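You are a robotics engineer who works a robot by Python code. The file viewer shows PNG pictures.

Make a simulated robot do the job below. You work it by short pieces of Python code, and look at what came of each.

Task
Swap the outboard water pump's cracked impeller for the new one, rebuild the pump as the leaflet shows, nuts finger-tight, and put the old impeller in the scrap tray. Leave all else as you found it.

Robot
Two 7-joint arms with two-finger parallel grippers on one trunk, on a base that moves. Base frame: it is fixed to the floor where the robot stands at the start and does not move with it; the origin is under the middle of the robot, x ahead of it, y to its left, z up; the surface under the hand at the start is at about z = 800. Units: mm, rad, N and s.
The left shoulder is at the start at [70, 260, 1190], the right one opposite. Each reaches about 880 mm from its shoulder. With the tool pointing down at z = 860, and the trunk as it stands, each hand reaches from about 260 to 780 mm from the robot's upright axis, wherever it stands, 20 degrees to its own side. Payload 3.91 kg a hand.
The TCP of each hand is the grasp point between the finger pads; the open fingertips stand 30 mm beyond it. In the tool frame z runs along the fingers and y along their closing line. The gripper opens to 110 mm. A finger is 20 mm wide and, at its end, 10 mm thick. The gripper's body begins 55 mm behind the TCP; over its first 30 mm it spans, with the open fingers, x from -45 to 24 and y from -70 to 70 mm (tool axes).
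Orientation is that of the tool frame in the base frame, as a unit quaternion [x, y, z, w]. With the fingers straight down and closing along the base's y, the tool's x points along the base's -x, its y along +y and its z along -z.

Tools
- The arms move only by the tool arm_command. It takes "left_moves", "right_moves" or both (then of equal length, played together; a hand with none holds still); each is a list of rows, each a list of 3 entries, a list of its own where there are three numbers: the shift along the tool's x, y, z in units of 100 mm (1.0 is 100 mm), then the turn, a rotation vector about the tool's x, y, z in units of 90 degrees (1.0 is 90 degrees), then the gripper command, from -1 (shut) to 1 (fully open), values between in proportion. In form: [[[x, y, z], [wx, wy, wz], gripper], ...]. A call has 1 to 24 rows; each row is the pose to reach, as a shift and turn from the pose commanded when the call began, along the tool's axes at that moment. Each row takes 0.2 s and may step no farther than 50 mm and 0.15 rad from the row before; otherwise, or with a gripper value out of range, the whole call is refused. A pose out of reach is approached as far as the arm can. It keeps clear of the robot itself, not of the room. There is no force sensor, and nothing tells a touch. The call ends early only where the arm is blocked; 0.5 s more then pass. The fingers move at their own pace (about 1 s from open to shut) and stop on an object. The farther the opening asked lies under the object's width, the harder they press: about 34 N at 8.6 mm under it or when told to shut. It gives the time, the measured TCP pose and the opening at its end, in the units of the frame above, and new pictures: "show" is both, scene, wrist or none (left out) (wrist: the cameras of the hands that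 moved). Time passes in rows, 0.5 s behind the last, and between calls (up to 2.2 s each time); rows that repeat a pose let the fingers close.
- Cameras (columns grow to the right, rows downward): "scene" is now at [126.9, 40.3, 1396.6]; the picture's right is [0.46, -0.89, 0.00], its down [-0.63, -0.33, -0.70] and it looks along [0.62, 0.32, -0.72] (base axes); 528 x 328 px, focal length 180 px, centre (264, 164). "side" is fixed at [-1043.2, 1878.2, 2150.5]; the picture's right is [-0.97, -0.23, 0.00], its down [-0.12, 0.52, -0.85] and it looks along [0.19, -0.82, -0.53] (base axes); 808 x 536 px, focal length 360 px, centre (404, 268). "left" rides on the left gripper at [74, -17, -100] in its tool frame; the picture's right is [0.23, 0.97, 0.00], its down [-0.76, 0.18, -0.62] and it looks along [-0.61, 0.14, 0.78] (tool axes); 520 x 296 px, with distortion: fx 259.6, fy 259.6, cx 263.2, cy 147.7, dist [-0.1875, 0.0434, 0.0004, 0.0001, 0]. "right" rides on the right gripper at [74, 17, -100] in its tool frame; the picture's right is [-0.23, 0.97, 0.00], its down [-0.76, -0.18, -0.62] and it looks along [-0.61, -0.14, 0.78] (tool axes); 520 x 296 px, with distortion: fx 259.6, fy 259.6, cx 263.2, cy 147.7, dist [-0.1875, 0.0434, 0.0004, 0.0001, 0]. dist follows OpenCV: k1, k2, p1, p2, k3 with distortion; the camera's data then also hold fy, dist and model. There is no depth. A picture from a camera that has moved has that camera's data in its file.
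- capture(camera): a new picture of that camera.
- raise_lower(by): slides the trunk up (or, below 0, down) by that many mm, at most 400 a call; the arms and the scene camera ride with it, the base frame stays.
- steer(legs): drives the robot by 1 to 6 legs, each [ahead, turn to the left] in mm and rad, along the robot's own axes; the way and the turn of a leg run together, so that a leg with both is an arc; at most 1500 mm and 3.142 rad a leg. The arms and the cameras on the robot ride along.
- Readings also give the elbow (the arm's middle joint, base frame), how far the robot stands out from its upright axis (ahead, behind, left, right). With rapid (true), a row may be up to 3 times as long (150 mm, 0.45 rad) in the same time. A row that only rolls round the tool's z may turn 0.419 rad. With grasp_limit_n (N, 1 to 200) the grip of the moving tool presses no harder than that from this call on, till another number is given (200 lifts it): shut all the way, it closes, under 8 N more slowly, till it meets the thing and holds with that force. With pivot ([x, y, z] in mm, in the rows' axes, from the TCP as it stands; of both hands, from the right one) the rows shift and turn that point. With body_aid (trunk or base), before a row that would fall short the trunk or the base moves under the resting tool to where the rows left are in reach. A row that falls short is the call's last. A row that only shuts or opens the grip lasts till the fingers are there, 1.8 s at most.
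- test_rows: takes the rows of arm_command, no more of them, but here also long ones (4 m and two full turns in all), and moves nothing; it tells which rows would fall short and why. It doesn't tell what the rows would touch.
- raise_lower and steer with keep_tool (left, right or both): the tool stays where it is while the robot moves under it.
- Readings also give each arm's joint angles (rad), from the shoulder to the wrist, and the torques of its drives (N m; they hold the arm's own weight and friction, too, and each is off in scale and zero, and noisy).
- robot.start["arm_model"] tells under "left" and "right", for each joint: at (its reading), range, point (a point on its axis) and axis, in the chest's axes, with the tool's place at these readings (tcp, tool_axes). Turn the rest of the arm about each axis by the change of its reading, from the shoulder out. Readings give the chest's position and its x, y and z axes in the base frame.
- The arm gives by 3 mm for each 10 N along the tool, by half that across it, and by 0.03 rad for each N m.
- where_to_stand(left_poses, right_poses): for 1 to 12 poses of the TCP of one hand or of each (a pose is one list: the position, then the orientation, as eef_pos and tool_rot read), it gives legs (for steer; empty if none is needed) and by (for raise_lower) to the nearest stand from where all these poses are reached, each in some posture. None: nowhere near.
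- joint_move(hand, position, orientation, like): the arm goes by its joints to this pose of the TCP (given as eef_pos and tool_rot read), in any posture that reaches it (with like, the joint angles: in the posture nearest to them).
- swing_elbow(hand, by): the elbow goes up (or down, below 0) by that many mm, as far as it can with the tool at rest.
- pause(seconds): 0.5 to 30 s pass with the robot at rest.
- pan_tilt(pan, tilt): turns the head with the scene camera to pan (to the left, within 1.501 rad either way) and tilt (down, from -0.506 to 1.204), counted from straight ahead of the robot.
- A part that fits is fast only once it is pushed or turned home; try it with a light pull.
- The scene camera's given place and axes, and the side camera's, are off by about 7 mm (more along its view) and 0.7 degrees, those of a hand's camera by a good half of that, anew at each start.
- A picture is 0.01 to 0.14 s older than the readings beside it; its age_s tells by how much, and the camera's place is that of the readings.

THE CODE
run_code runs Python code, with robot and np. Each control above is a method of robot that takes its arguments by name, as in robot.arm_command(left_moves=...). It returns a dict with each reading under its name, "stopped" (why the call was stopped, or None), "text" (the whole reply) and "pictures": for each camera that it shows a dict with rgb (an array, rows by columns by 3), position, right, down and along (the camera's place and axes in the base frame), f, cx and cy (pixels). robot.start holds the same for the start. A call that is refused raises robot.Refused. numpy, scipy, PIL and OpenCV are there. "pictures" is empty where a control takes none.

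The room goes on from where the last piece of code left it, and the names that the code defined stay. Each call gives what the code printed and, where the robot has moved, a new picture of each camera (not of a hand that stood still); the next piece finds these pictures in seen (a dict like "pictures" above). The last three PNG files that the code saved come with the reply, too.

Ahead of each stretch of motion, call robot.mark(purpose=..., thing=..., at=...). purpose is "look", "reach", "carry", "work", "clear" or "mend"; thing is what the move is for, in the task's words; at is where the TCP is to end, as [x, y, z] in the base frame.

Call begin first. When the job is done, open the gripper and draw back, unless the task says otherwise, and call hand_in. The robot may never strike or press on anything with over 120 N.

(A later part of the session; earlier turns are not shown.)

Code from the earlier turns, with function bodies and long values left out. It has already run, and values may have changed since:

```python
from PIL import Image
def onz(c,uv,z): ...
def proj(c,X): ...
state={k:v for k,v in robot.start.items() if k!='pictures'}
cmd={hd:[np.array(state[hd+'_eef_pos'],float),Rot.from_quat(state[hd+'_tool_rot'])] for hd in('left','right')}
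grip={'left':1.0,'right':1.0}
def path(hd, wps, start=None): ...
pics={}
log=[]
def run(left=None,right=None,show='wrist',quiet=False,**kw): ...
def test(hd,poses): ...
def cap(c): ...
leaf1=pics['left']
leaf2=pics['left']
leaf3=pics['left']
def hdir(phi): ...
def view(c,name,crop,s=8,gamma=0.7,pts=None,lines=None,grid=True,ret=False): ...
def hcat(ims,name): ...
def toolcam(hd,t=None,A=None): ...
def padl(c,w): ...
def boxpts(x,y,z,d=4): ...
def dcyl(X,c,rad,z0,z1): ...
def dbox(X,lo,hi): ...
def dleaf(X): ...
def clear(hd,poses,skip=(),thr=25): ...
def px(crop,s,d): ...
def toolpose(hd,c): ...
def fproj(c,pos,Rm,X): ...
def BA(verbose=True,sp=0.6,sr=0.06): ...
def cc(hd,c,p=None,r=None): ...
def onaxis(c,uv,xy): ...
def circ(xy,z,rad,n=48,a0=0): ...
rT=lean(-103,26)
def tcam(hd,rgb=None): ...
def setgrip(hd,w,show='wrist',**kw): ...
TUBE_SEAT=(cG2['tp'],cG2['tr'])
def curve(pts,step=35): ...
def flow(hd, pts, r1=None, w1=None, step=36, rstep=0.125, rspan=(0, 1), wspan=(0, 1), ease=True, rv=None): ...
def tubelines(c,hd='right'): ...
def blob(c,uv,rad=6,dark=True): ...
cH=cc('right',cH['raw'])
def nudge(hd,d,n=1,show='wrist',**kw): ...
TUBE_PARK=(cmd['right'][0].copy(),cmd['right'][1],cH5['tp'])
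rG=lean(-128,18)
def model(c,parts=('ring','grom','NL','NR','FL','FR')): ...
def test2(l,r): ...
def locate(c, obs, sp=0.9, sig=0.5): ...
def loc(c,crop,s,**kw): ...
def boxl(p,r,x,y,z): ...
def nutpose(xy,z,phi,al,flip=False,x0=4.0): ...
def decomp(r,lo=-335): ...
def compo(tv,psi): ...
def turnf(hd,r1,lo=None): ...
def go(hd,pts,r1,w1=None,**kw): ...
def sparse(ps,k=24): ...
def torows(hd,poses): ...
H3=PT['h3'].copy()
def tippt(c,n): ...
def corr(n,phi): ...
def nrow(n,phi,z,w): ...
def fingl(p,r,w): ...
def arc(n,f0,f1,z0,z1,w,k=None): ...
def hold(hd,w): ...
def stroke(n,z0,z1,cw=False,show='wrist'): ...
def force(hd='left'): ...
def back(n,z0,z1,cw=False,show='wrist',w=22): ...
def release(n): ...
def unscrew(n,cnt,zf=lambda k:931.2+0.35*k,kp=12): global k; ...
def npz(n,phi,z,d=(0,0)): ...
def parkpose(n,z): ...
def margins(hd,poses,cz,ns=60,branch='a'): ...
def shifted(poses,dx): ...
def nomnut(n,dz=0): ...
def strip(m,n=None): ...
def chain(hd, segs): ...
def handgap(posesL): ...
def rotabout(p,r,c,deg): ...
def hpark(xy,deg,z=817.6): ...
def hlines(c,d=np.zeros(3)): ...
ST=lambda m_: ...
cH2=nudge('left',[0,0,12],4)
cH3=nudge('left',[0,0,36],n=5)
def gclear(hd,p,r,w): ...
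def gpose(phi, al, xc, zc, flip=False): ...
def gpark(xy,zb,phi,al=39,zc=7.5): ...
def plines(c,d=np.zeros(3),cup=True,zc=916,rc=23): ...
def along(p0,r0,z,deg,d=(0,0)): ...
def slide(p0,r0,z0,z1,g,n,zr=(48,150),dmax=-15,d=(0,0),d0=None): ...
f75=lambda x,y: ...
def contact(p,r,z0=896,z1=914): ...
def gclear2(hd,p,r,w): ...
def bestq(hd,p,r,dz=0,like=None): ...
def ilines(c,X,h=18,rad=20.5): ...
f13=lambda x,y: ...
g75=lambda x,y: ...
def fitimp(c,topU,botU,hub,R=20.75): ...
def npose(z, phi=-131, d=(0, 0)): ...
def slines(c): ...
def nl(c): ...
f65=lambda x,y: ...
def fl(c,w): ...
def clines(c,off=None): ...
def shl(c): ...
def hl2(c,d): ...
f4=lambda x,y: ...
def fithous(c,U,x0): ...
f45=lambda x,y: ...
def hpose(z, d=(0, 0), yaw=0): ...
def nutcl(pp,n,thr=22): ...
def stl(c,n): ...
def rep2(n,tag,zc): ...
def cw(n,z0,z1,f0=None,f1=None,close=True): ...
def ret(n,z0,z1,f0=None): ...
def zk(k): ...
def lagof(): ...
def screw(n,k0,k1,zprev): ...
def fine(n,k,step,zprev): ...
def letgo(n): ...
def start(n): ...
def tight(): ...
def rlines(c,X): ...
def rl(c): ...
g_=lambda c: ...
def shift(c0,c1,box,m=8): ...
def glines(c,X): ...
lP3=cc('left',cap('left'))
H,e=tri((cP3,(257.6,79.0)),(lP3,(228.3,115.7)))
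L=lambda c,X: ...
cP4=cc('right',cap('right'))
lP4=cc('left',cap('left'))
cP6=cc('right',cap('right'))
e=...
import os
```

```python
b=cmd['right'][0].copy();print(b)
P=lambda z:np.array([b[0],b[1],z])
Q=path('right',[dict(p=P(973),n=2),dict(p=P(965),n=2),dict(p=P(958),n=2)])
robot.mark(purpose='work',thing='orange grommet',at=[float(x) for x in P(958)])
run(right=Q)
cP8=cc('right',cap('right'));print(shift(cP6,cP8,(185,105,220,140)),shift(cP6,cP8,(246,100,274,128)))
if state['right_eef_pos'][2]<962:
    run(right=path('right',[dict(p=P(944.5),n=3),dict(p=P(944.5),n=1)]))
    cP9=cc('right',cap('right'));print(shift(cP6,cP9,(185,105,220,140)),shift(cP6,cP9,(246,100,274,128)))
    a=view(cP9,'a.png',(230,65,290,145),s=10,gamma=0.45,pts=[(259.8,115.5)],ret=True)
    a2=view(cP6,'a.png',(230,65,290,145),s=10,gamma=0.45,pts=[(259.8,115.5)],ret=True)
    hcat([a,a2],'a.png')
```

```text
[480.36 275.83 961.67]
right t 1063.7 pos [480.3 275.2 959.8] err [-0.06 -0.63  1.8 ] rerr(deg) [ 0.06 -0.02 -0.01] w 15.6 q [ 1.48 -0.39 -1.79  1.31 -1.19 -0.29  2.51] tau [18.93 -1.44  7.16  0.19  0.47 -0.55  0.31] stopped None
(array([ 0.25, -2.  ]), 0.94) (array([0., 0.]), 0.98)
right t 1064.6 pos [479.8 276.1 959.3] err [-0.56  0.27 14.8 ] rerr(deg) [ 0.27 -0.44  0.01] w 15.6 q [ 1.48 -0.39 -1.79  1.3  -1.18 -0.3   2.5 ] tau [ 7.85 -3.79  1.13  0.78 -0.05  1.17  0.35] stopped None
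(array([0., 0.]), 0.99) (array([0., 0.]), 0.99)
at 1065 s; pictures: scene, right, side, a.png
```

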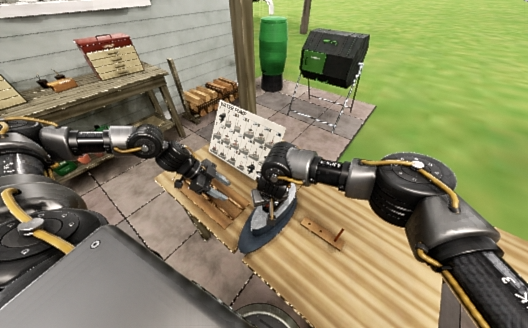

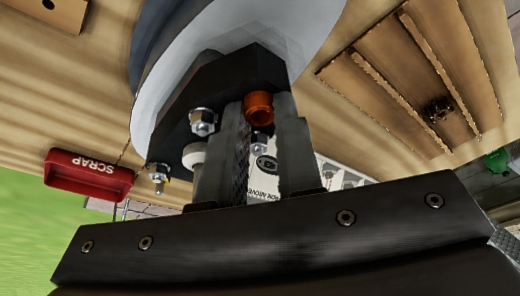

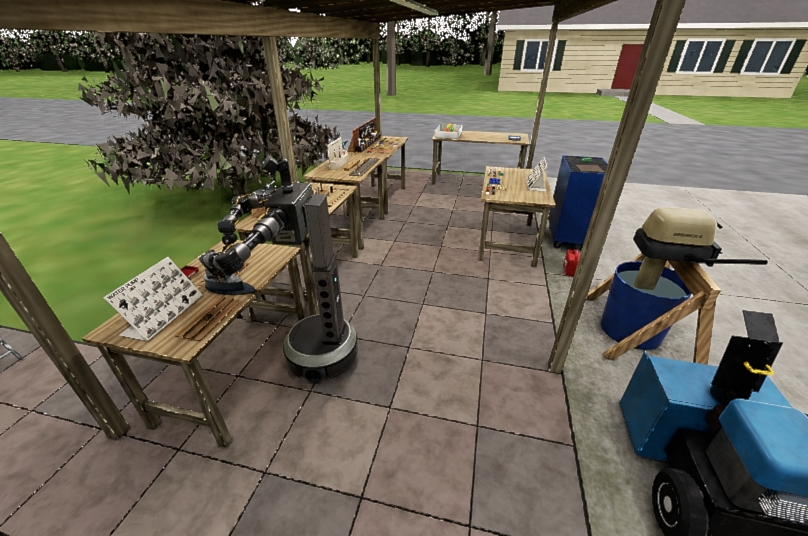

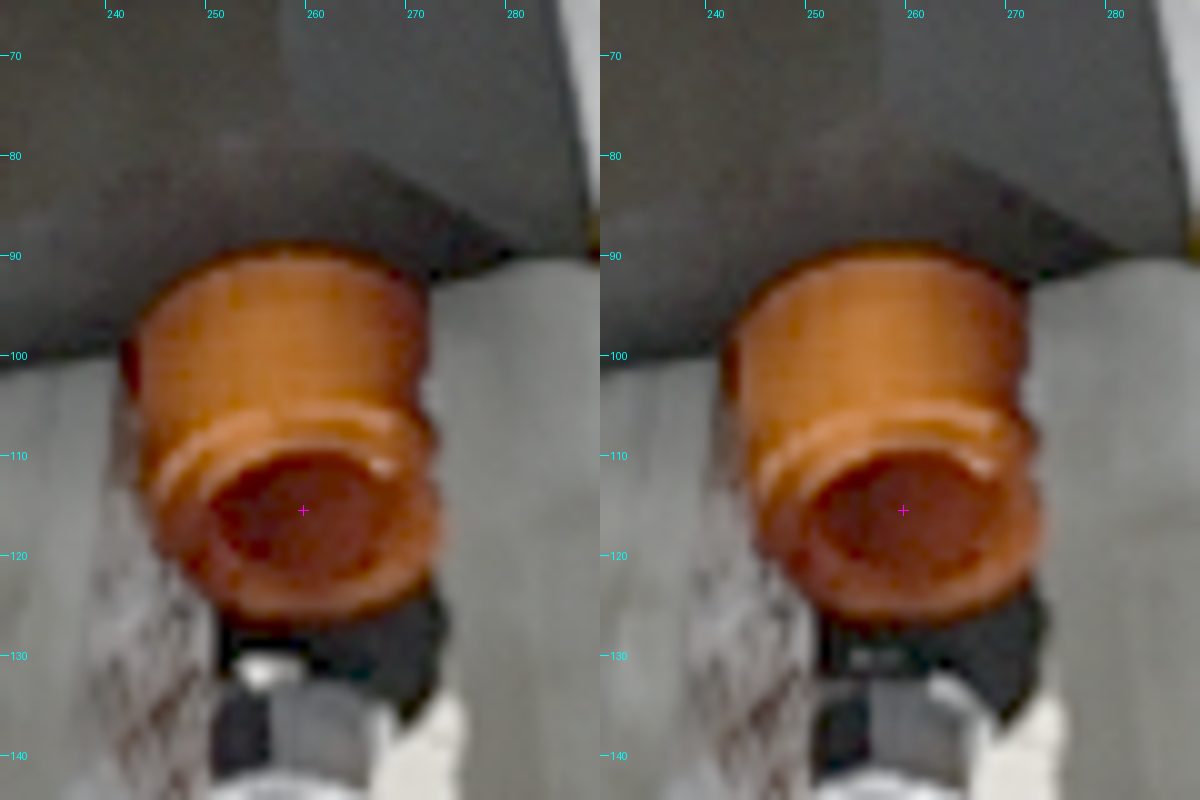

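```python
run(right=path('right',[dict(p=P(956),n=2),dict(p=P(959.1),n=2)]))
cQ1=cc('right',cap('right'));print(shift(cP6,cQ1,(185,105,220,140)),shift(cP6,cQ1,(246,100,274,128)),shift(cP6,cQ1,(246,82,272,98)))
```

```text
right t 1065.8 pos [479.2 276.4 960.9] err [-1.16  0.57  1.8 ] rerr(deg) [-0.09  0.04 -0.02] w 15.6 q [ 1.48 -0.39 -1.78  1.3  -1.2  -0.29  2.51] tau [20.15 -3.19  9.39 -0.16  1.14 -0.54  0.21] stopped None
(array([ 0.25, -3.  ]), 0.94) (array([0., 0.]), 0.97) (array([ 0.5 , -2.75]), 0.99)
at 1066 s; pictures: scene, side
```

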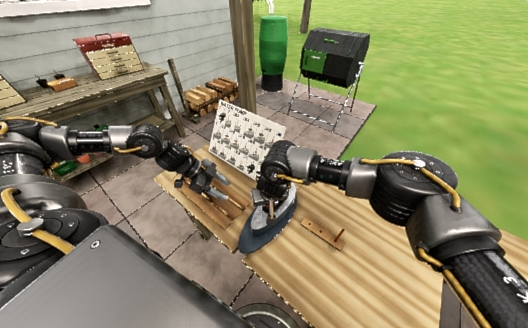

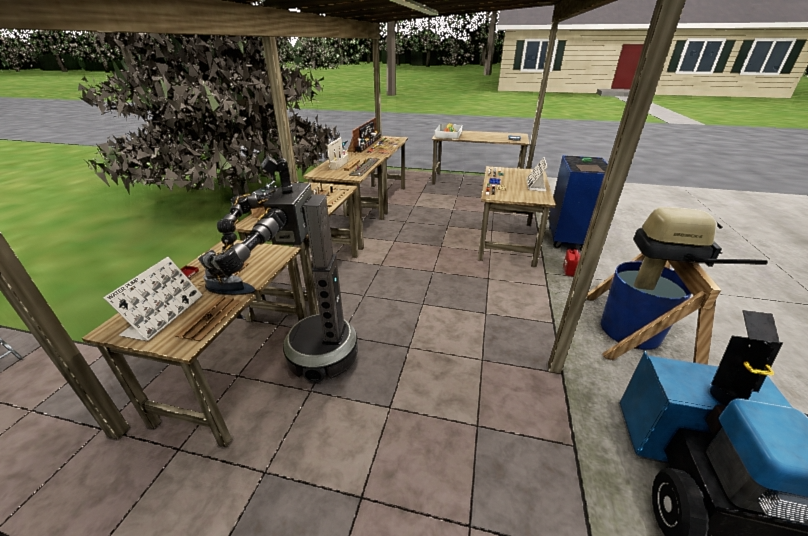

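```python
Q=path('right',[dict(p=P(972),n=2),dict(p=P(964),n=2),dict(p=P(956),n=2),dict(p=P(946),n=2),dict(p=P(946),n=1)])
run(right=Q)
cQ2=cc('right',cap('right'));print(shift(cP6,cQ2,(185,105,220,140)),shift(cP6,cQ2,(246,100,274,128)),shift(cP6,cQ2,(246,82,272,98)))
run(right=path('right',[dict(p=P(954.5),n=2),dict(p=P(956.9),n=2)]))
cQ3=cc('right',cap('right'));print(shift(cP6,cQ3,(185,105,220,140)),shift(cP6,cQ3,(246,100,274,128)),shift(cP6,cQ3,(246,82,272,98)))
```

```text
right t 1067.6 pos [477.9 275.9 963.6] err [-2.46  0.07 17.6 ] rerr(deg) [ 1.22 -0.73 -0.24] w 16.0 q [ 1.5  -0.39 -1.8   1.32 -1.16 -0.29  2.53] tau [ 2.26 -1.77 -2.91  1.54 -1.64  2.02  0.18] stopped None
(array([-1.75, -7.5 ]), 0.91) (array([0.75, 0.75]), 0.64) (array([ 1.25, -6.25]), 0.98)
right t 1068.6 pos [478.  276.3 963.6] err [-2.36  0.47  6.7 ] rerr(deg) [ 0.76 -0.33 -0.14] w 16.1 q [ 1.5  -0.39 -1.8   1.32 -1.18 -0.28  2.53] tau [14.22 -1.81  3.83  0.2  -0.44  0.32  0.24] stopped None
(array([-1.75, -7.75]), 0.91) (array([0. , 1.5]), 0.67) (array([ 1.5, -6. ]), 0.97)
at 1069 s; pictures: scene, right, side
```

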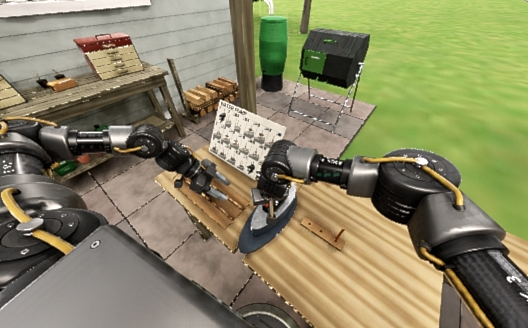

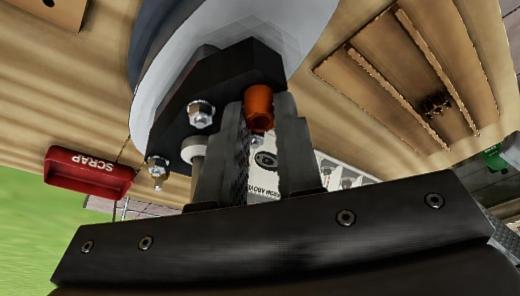

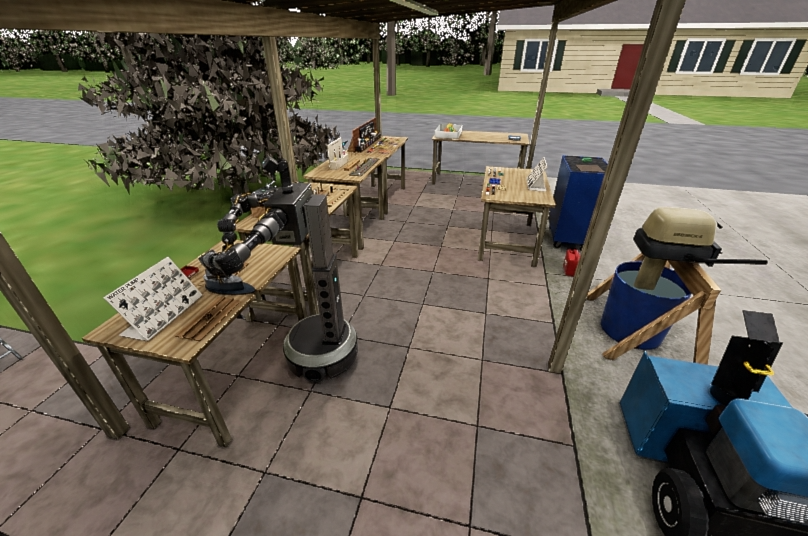

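```python
lQ3=cc('left',cap('left'))
a=view(cQ3,'a.png',(230,60,290,145),s=10,gamma=0.45,pts=[(259.8,115.5)],ret=True)
a2=view(cP4,'a.png',(230,60,290,145),s=10,gamma=0.45,pts=[(259.8,115.5)],ret=True)
b_=view(lQ3,'b.png',(205,100,250,145),s=14,gamma=0.5,lines=L(lP3,H),ret=True)
hcat([a,a2,b_],'a.png')
```

```text
at 1069 s; pictures: a.png
```

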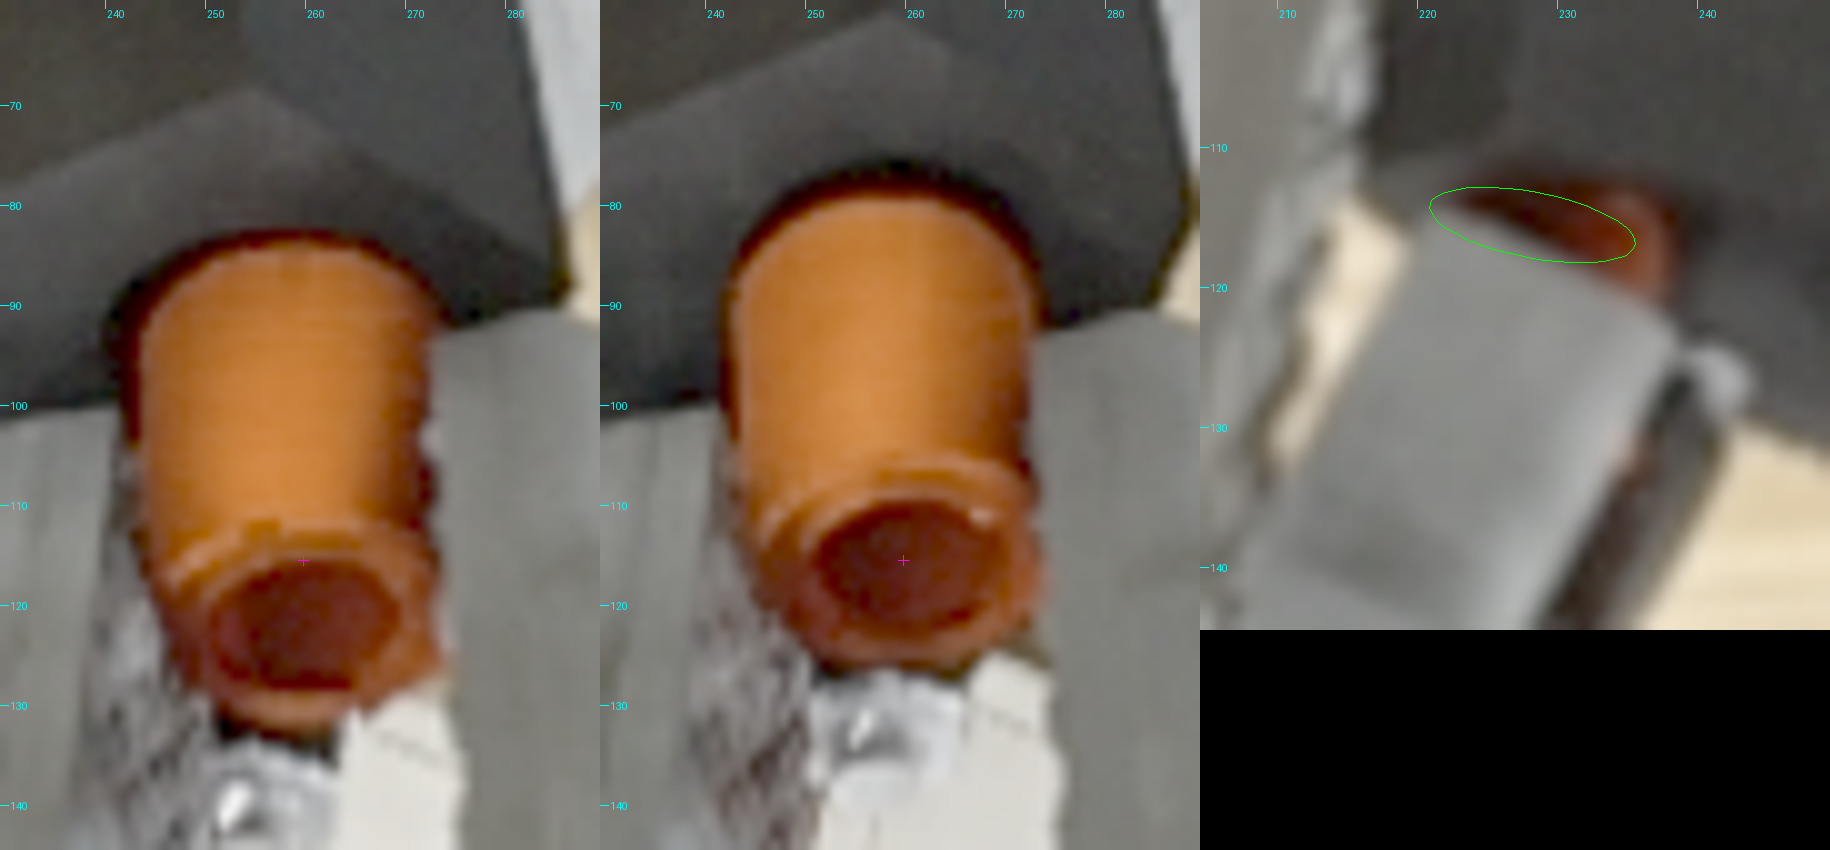

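```python
tg=np.array([b[0]+0.6,b[1]-0.5,964.0])
robot.mark(purpose='mend',thing='orange grommet',at=[float(x) for x in tg])
run(right=path('right',[dict(p=P(963),n=1),dict(p=tg,n=1)]))
cQ4=cc('right',cap('right'));lQ4=cc('left',cap('left'))
a=view(cQ4,'a.png',(230,60,290,145),s=10,gamma=0.45,pts=[(259.8,115.5)],ret=True)
b_=view(lQ4,'b.png',(205,100,250,145),s=14,gamma=0.5,lines=L(lP3,H),ret=True)
hcat([a,b_],'a.png');print(shift(lP4,lQ4,(245,112,300,150)))
```

```text
right t 1069.4 pos [479.  275.  966.7] err [-1.96 -0.33  2.7 ] rerr(deg) [ 0.08 -0.01 -0.11] w 16.1 q [ 1.5  -0.39 -1.79  1.32 -1.19 -0.27  2.53] tau [19.34 -1.24  7.87 -0.37  0.42 -0.59  0.33] stopped None
(array([ 0.5, -0.5]), 0.98)
at 1069 s; pictures: scene, side, a.png
```

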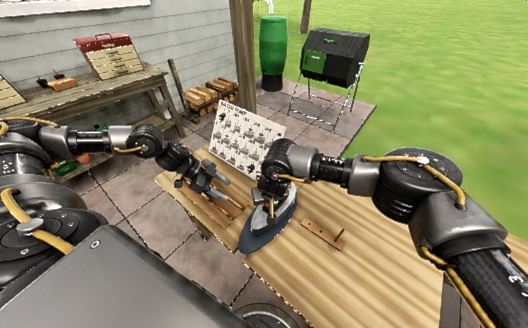

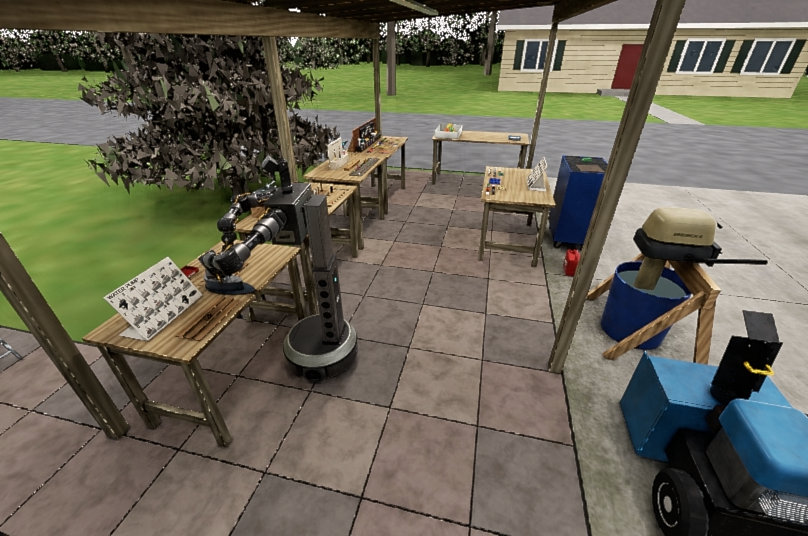

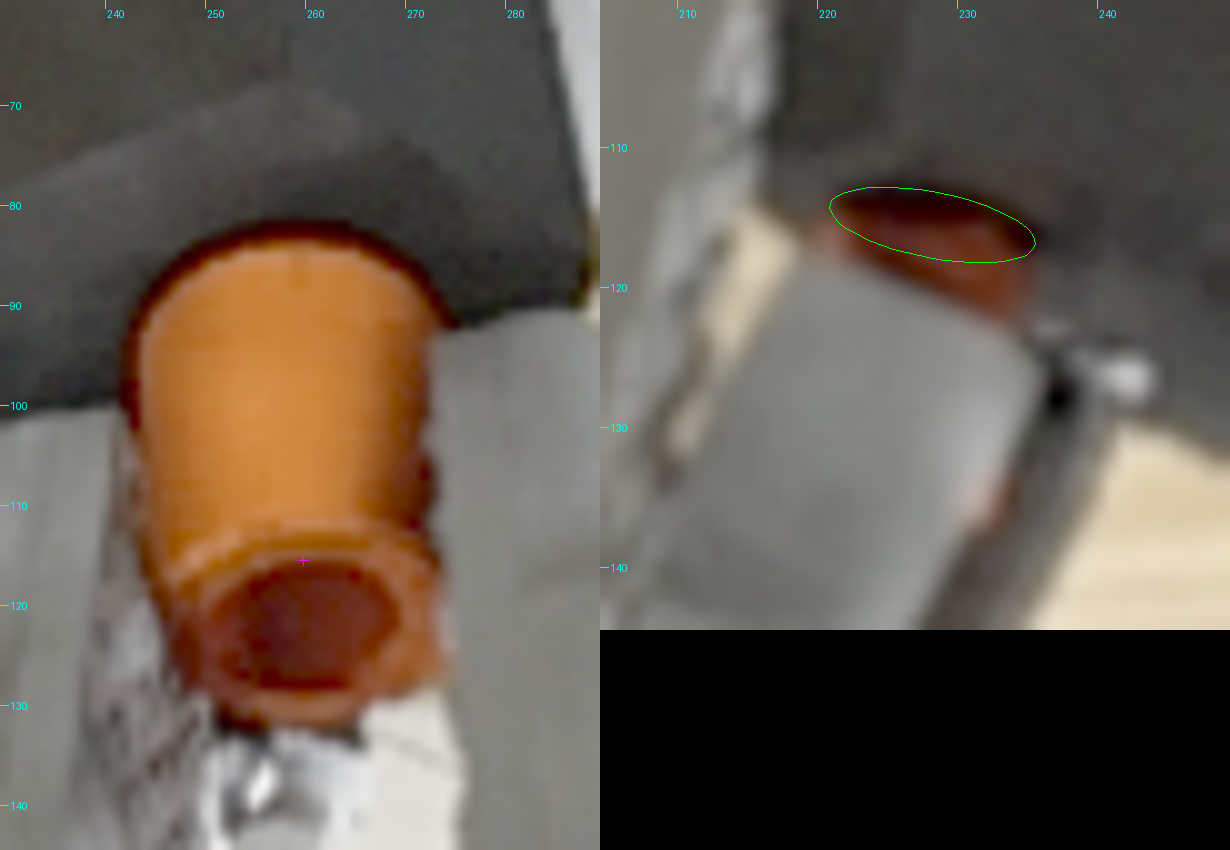

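```python
tg=cmd['right'][0]+[0.1,0.3,-7.5]
robot.mark(purpose='mend',thing='orange grommet',at=[float(x) for x in tg])
run(right=path('right',[dict(p=tg,n=3)]))
cQ5=cc('right',cap('right'));print(shift(cP6,cQ5,(185,105,220,140)),shift(cQ4,cQ5,(246,106,274,134)),shift(cP6,cQ5,(246,82,272,98)))
view(cQ5,'a.png',(230,60,290,145),s=10,gamma=0.45,pts=[(259.8,115.5)])
```

```text
right t 1070.3 pos [479.9 275.7 957.9] err [-1.16  0.07  1.4 ] rerr(deg) [-0.03 -0.06 -0.12] w 16.1 q [ 1.49 -0.39 -1.8   1.31 -1.18 -0.28  2.52] tau [18.58 -2.82  7.36 -0.02  0.64 -0.56  0.22] stopped None
(array([ 0.5, -0.5]), 0.95) (array([0.75, 7.75]), 0.57) (array([ 0.5 , -0.25]), 0.98)
at 1070 s; pictures: scene, right, side, a.png
```

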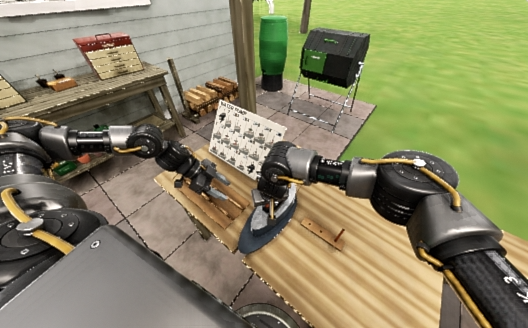

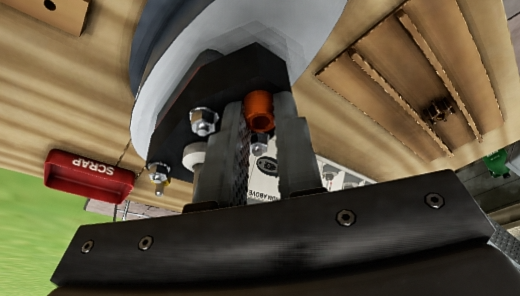

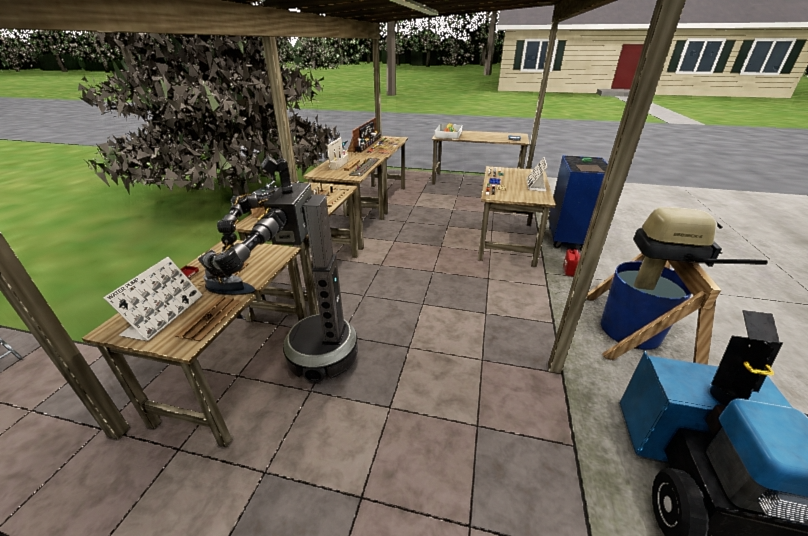

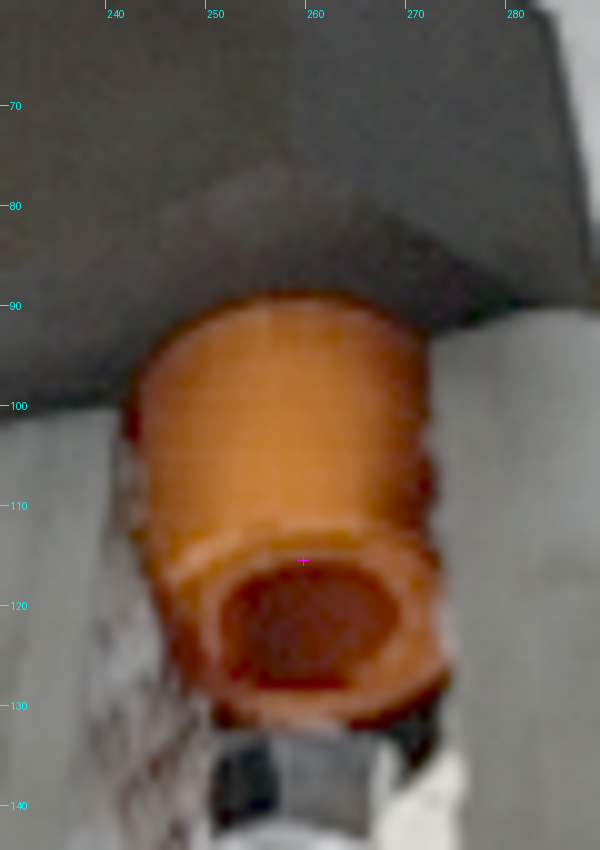

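```python
setgrip('right',21)
cQ6=cc('right',cap('right'))
a=view(cQ6,'a.png',(230,60,290,145),s=10,gamma=0.45,pts=[(259.8,115.5)],ret=True)
a2=view(cP6,'a.png',(230,60,290,145),s=10,gamma=0.45,pts=[(259.8,115.5)],ret=True)
hcat([a,a2],'a.png')
```

```text
right t 1071.0 pos [479.2 276.8 958. ] err [-1.86  1.17  1.5 ] rerr(deg) [ 0.06 -0.02 -0.01] w 20.8 q [ 1.49 -0.39 -1.8   1.31 -1.18 -0.28  2.52] tau [17.63 -1.24  6.74 -0.09  0.13 -0.58  0.28] stopped None
at 1071 s; pictures: scene, right, side, a.png
```

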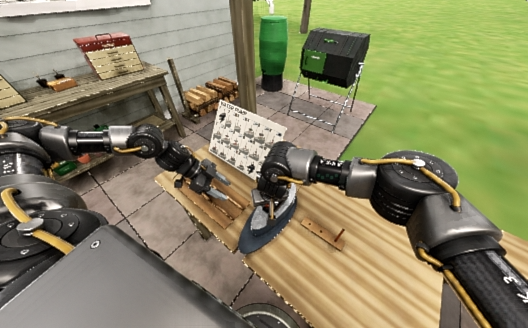

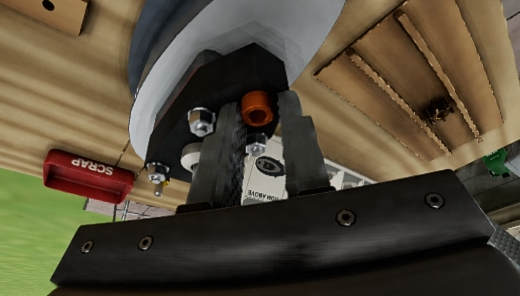

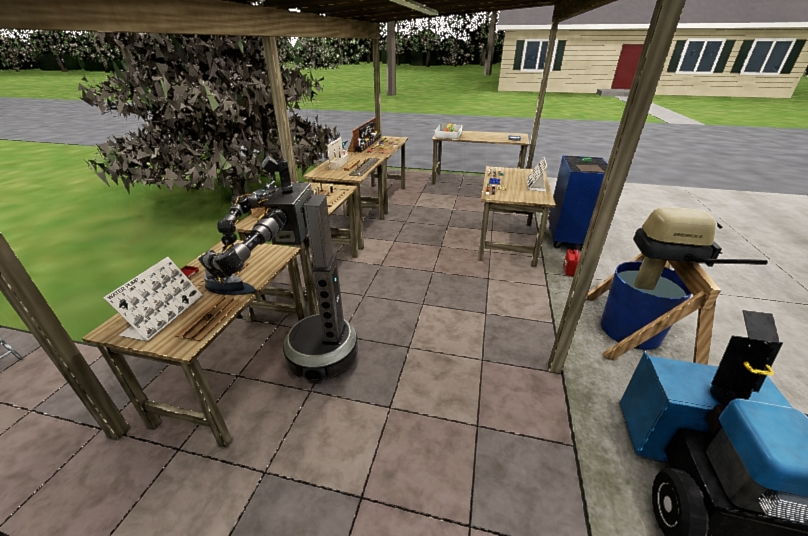

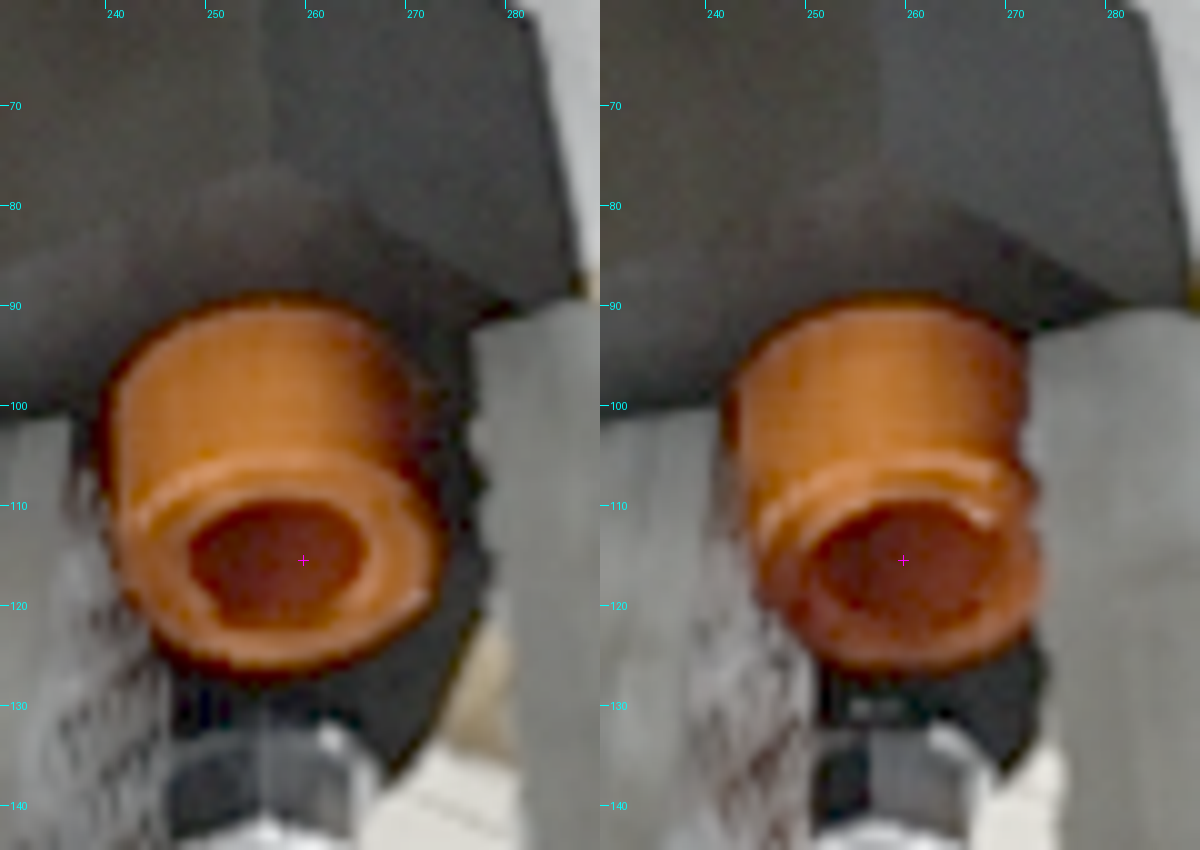

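```python
b2=cmd['right'][0]+[0.6,-0.5,0];P2=lambda z:np.array([b2[0],b2[1],z])
robot.mark(purpose='work',thing='orange grommet',at=[float(x) for x in P2(956.5)])
run(right=path('right',[dict(p=P2(956.5),n=1),dict(w=0,n=1),dict(p=P2(948),n=2),dict(p=P2(948),n=1)]))
cQ7=cc('right',cap('right'));print(shift(cP6,cQ7,(185,105,220,140)),shift(cP6,cQ7,(246,82,272,98)))
run(right=path('right',[dict(p=P2(954.5),n=2),dict(p=P2(957.0),n=1)]))
cQ8=cc('right',cap('right'));print(shift(cQ7,cQ8,(185,105,220,140)),shift(cQ7,cQ8,(246,100,274,128)),shift(cQ7,cQ8,(246,82,272,98)))
a=view(cQ7,'a.png',(230,60,290,145),s=10,gamma=0.45,pts=[(259.8,115.5)],ret=True)
a2=view(cQ8,'a.png',(230,60,290,145),s=10,gamma=0.45,pts=[(259.8,115.5)],ret=True)
hcat([a,a2],'a.png')
```

```text
right t 1072.3 pos [480.3 276.1 957.7] err [-1.36  0.97  9.7 ] rerr(deg) [ 0.37 -0.39  0.03] w 16.0 q [ 1.48 -0.39 -1.8   1.31 -1.17 -0.29  2.51] tau [11.38 -1.32  3.01  0.79 -0.24  0.63  0.31] stopped None
(array([ 0.75, -0.5 ]), 0.96) (array([ 0.5 , -0.25]), 0.98)
right t 1073.3 pos [481.3 276.  957.9] err [-0.36  0.87  0.9 ] rerr(deg) [-0.16  0.13  0.09] w 16.0 q [ 1.49 -0.39 -1.8   1.3  -1.18 -0.28  2.51] tau [20.35 -2.34  8.49 -0.87  0.88 -0.83  0.2 ] stopped None
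(array([ 0., -1.]), 0.96) (array([0., 0.]), 0.99) (array([ 0.  , -0.75]), 0.98)
at 1073 s; pictures: scene, right, side, a.png
```

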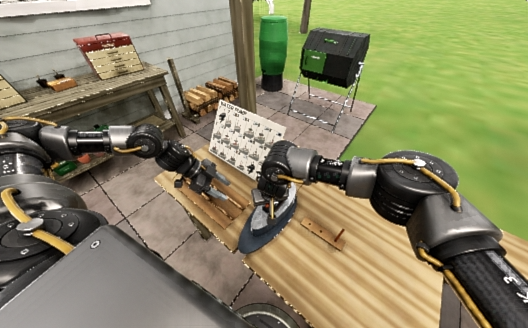

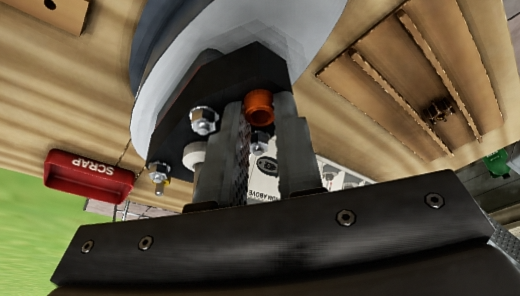

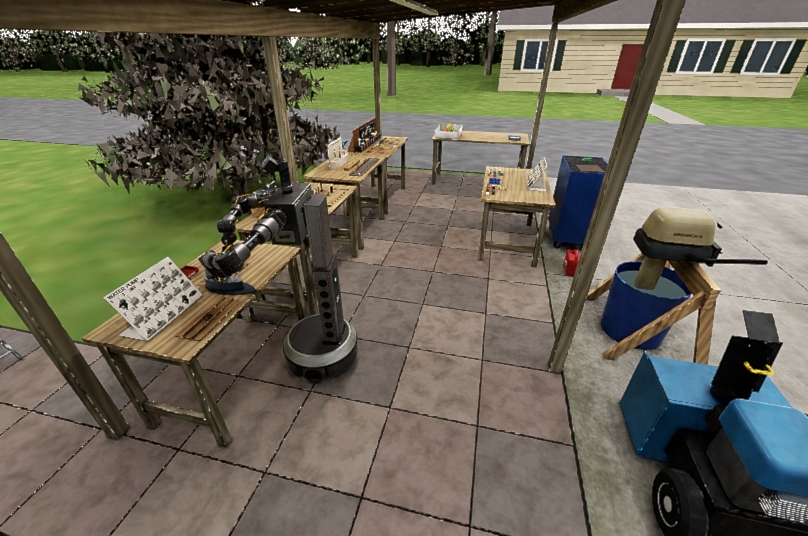

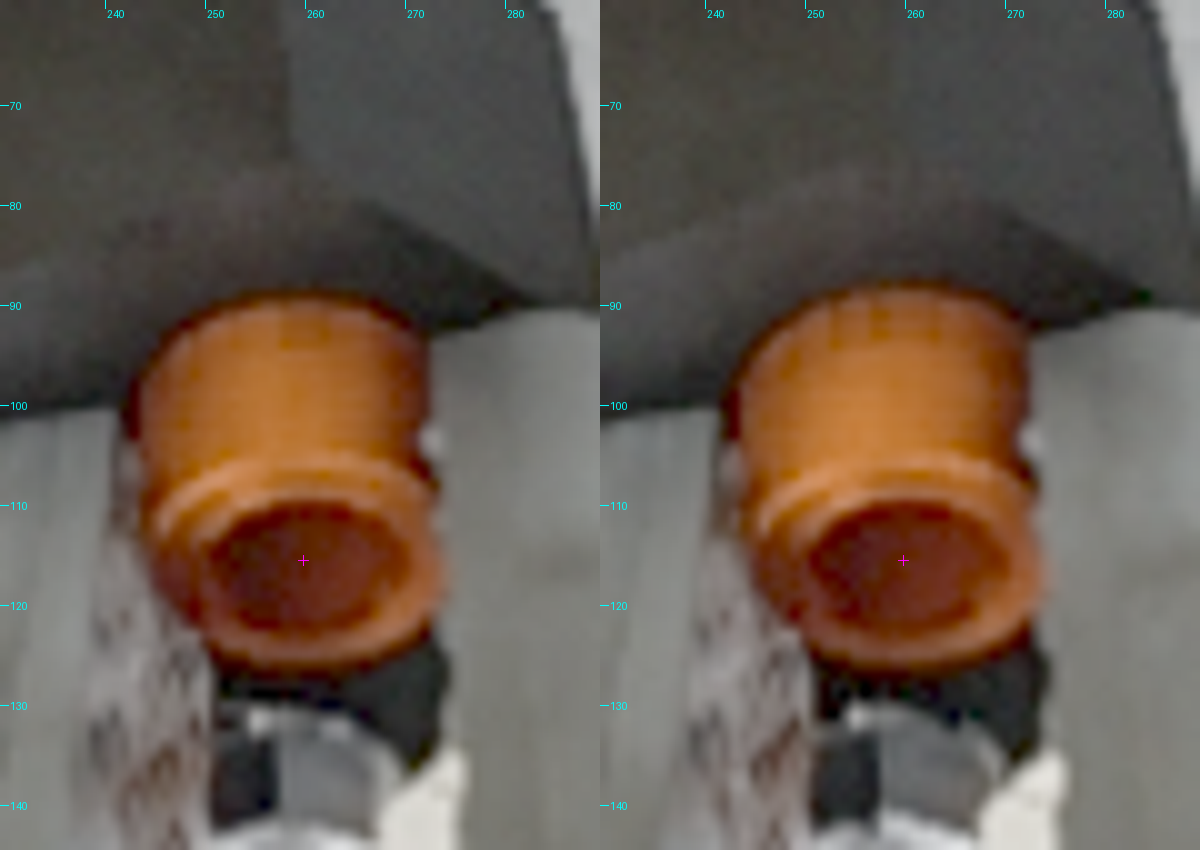

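```python
print(TUBE_PARK[0],TUBE_PARK[2],TUBE_SEAT[0],TUBE_SEAT[1].as_matrix().round(3),rT.as_matrix().round(3))
pre=TUBE_PARK[0]+[0,0,0]-rT.apply([0,0,42])
Q0=path('right',[dict(p=P2(953.5),n=1),dict(w=21,n=1),dict(p=P2(957),n=1)])
sv=(cmd['right'],grip['right']);cmd['right']=[Q0[-1][0],Q0[-1][1]];grip['right']=Q0[-1][2]
Q1=go('right',[P2(957)+[-3,-4,26],[490,200,1000],[555,40,985],pre],rT,34,rspan=(0.2,0.9),wspan=(0.2,0.5))
cmd['right'],grip['right']=sv
print(pre,len(Q1),clear('right',Q1,skip=('gromP',)));print(test('right',Q0+Q1))
for q in Q1: print(q[0].round(0))
```

```text
[573.91  12.85 899.59] [575.29  12.9  900.64] [ 480.6   272.83 1016.46] [[-0.2  -0.97  0.1 ]
 [-0.88  0.22  0.43]
 [-0.44 -0.   -0.9 ]] [[-0.2  -0.97  0.1 ]
 [-0.88  0.23  0.43]
 [-0.44  0.   -0.9 ]]
[569.77  -5.09 937.34] 11 {('fing', 'hous'): (16.0, 0), ('fing', 'sNL'): (20.2, 0), ('fing', 'sNR'): (8.3, 0), ('fing', 'nNL'): (18.1, 0), ('fing', 'nNR'): (7.8, 0), ('body', 'shaft'): (14.8, 0), ('fing', 'tube'): (11.1, 9)}
every row is in reach
[480. 271. 974.]
[482. 248. 988.]
[489. 215. 995.]
[498. 182. 997.]
[510. 150. 995.]
[523. 118. 992.]
[536.  87. 989.]
[548.  55. 983.]
[559.  27. 969.]
[566.   6. 950.]
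[570.  -5. 937.]
at 1073 s; pictures: scene, side
```

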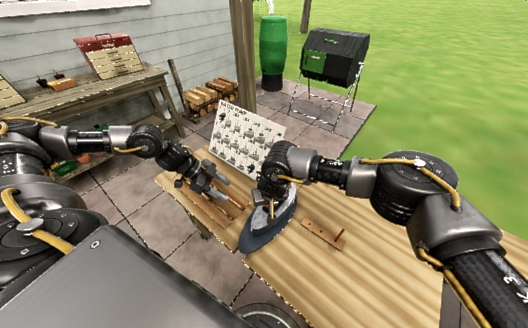

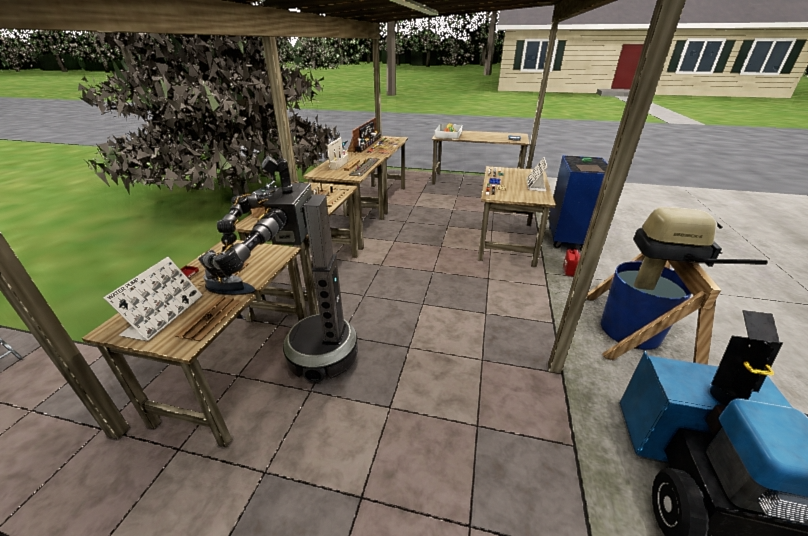

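```python
robot.mark(purpose='work',thing='orange grommet',at=[float(x) for x in P2(953)])
run(right=path('right',[dict(p=P2(953),n=1)]),show='none')
up1=P2(957)-rG.apply([0,0,14])
robot.mark(purpose='clear',thing='orange grommet',at=[float(x) for x in up1])
run(right=path('right',[dict(p=P2(956),w=21,n=1),dict(w=21,n=1),dict(p=up1,n=1)]))
cQ9=cc('right',pics['right'])
Q1=go('right',[up1+[-1,-8,18],[490,200,1000],[555,40,985],pre],rT,34,rspan=(0.15,0.9),wspan=(0.15,0.5))
print(clear('right',Q1,skip=('gromP',)))
robot.mark(purpose='reach',thing='copper tube',at=[float(x) for x in TUBE_PARK[0]])
run(right=Q1)
cR1=cc('right',cap('right'));lR1=cc('left',cap('left'))
view(cR1,'a.png',(190,0,330,170),s=5)
view(lR1,'b.png',(120,20,320,180),s=5)
view(cQ9,'c.png',(220,50,300,140),s=8,gamma=0.5)
```

```text
right t 1073.7 pos [481.2 275.9 957.5] err [-0.46  0.77  4.5 ] rerr(deg) [ 0.11 -0.12 -0.01] w 16.0 q [ 1.48 -0.39 -1.8   1.3  -1.18 -0.28  2.51] tau [16.22 -2.14  5.48 -0.17  0.59 -0.5   0.18] stopped None
right t 1074.7 pos [477.8 271.1 972.9] err [-1.19 -0.62  2.59] rerr(deg) [ 0.11 -0.12 -0.01] w 21.0 q [ 1.51 -0.38 -1.77  1.35 -1.22 -0.28  2.54] tau [19.31 -1.41  7.78 -0.51  0.26 -0.38  0.21] stopped None
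{('fing', 'sNR'): (16.9, 0), ('fing', 'nNR'): (18.6, 0), ('body', 'shaft'): (22.1, 0), ('fing', 'tube'): (11.0, 9)}
right t 1077.3 pos [567.4  -8.5 938. ] err [-2.37 -3.41  0.66] rerr(deg) [-0.13 -0.26  0.11] w 33.9 q [ 1.38  0.55 -1.77  1.94 -0.88 -0.33  1.64] tau [19.93  0.15  7.86  1.24  1.04 -0.39  0.24] stopped None
at 1077 s; pictures: scene, right, side, a.png, b.png, c.png
```

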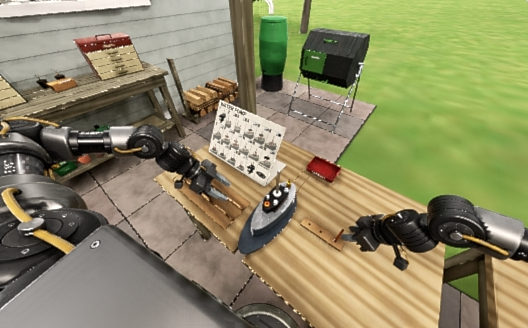

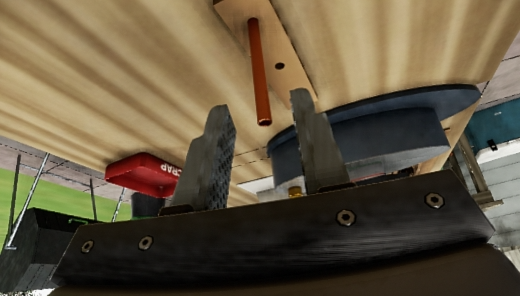

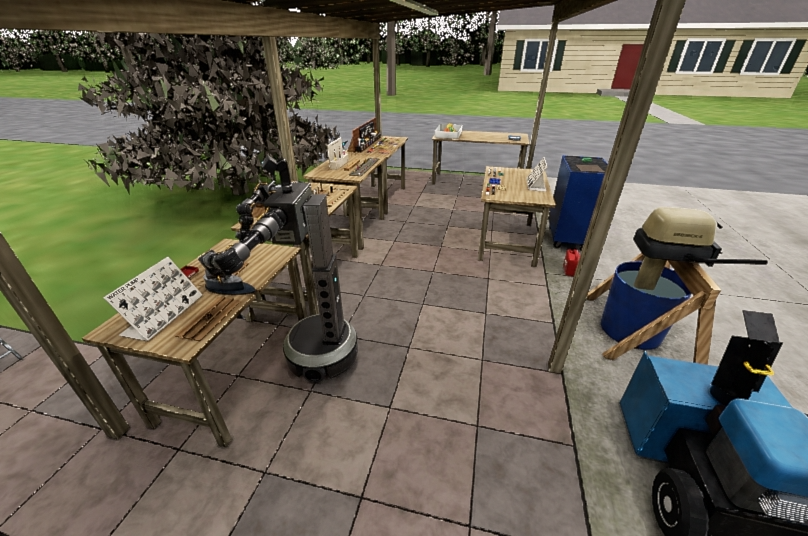

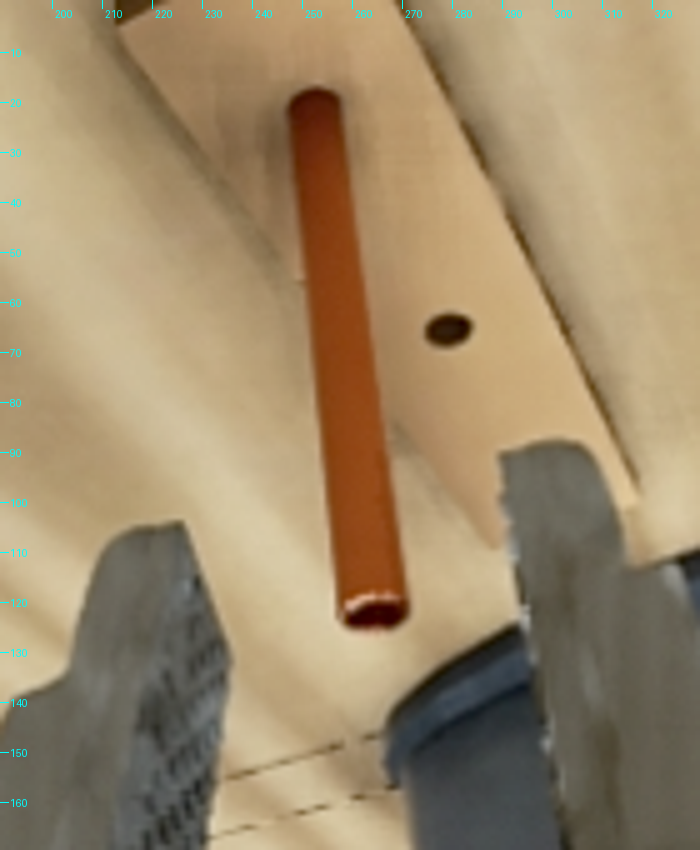

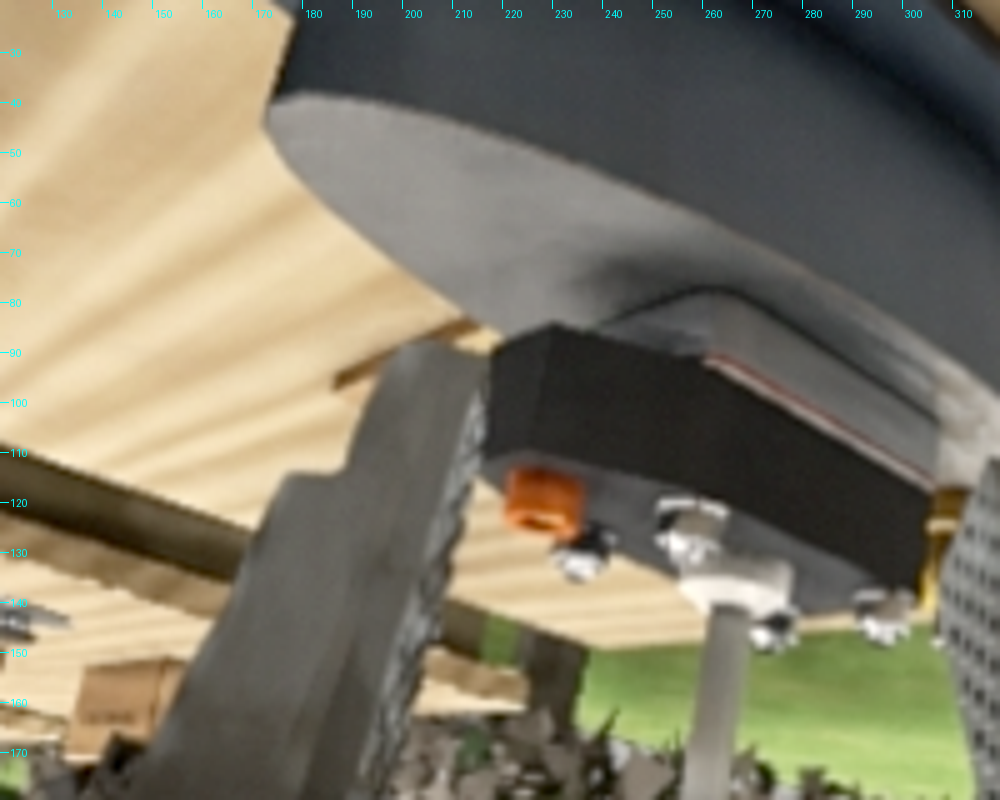

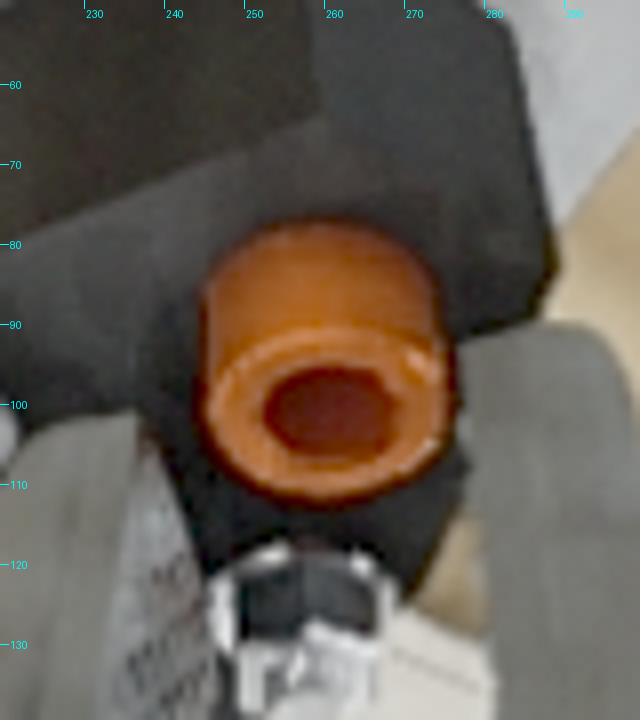

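```python
print(H3, cR1['tp'])
for z in (810,812,815): print(z,onz(cR1,(252.6,21.0),z))
for z in (908,910,912): print(z,onz(cR1,(264.2,121.7),z))
tt=TUBE_SEAT[1].inv().apply(np.array([482.38,279.37,1025.5])-TUBE_SEAT[0]);print('top in tool at seat',tt)
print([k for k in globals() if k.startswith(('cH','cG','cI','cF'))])
```

```text
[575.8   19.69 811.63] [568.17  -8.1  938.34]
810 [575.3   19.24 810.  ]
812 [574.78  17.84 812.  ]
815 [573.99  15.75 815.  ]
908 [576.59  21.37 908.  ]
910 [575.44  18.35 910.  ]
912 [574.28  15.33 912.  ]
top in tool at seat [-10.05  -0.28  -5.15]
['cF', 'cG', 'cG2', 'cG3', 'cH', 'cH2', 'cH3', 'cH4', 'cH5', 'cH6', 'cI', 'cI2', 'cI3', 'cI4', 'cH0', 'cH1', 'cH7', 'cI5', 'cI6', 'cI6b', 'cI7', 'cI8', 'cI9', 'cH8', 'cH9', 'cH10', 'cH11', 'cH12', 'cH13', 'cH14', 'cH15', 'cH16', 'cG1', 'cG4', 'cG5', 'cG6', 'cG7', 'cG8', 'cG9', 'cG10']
at 1077 s; pictures: none, as the robot has not moved
```

```python
pc=np.array([574.5,12.8,899.6])
robot.mark(purpose='reach',thing='copper tube',at=[float(x) for x in pc])
run(right=go('right',[pc],rT,24))
cR2=cc('right',cap('right'));print(cR2['tp'])
ax=lambda c:[proj(c,np.array([[574.9,18.1,811.6],[575.4,18.3,910]]))]
a=view(cR2,'a.png',(220,0,310,200),s=4.5,lines=ax(cR2),ret=True)
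ims=[a]
for c_ in (cH,cH2,cH3):
    print(c_['tp']);ims.append(view(c_,'a.png',(220,0,310,200),s=4.5,ret=True))
hcat(ims,'a.png')
```

```text
right t 1078.3 pos [573.   13.7 901.8] err [-1.5  0.9  2.2] rerr(deg) [-0.13 -0.22 -0.05] w 23.6 q [ 1.33  0.48 -1.8   1.84 -0.81 -0.34  1.58] tau [20.28  0.25  7.82  2.08  0.91 -0.35  0.16] stopped None
[573.24  13.76 902.33]
[573.14  12.21 918.79]
[520.77 278.57 939.72]
[520.69 278.25 976.55]
at 1078 s; pictures: scene, right, side, a.png
```

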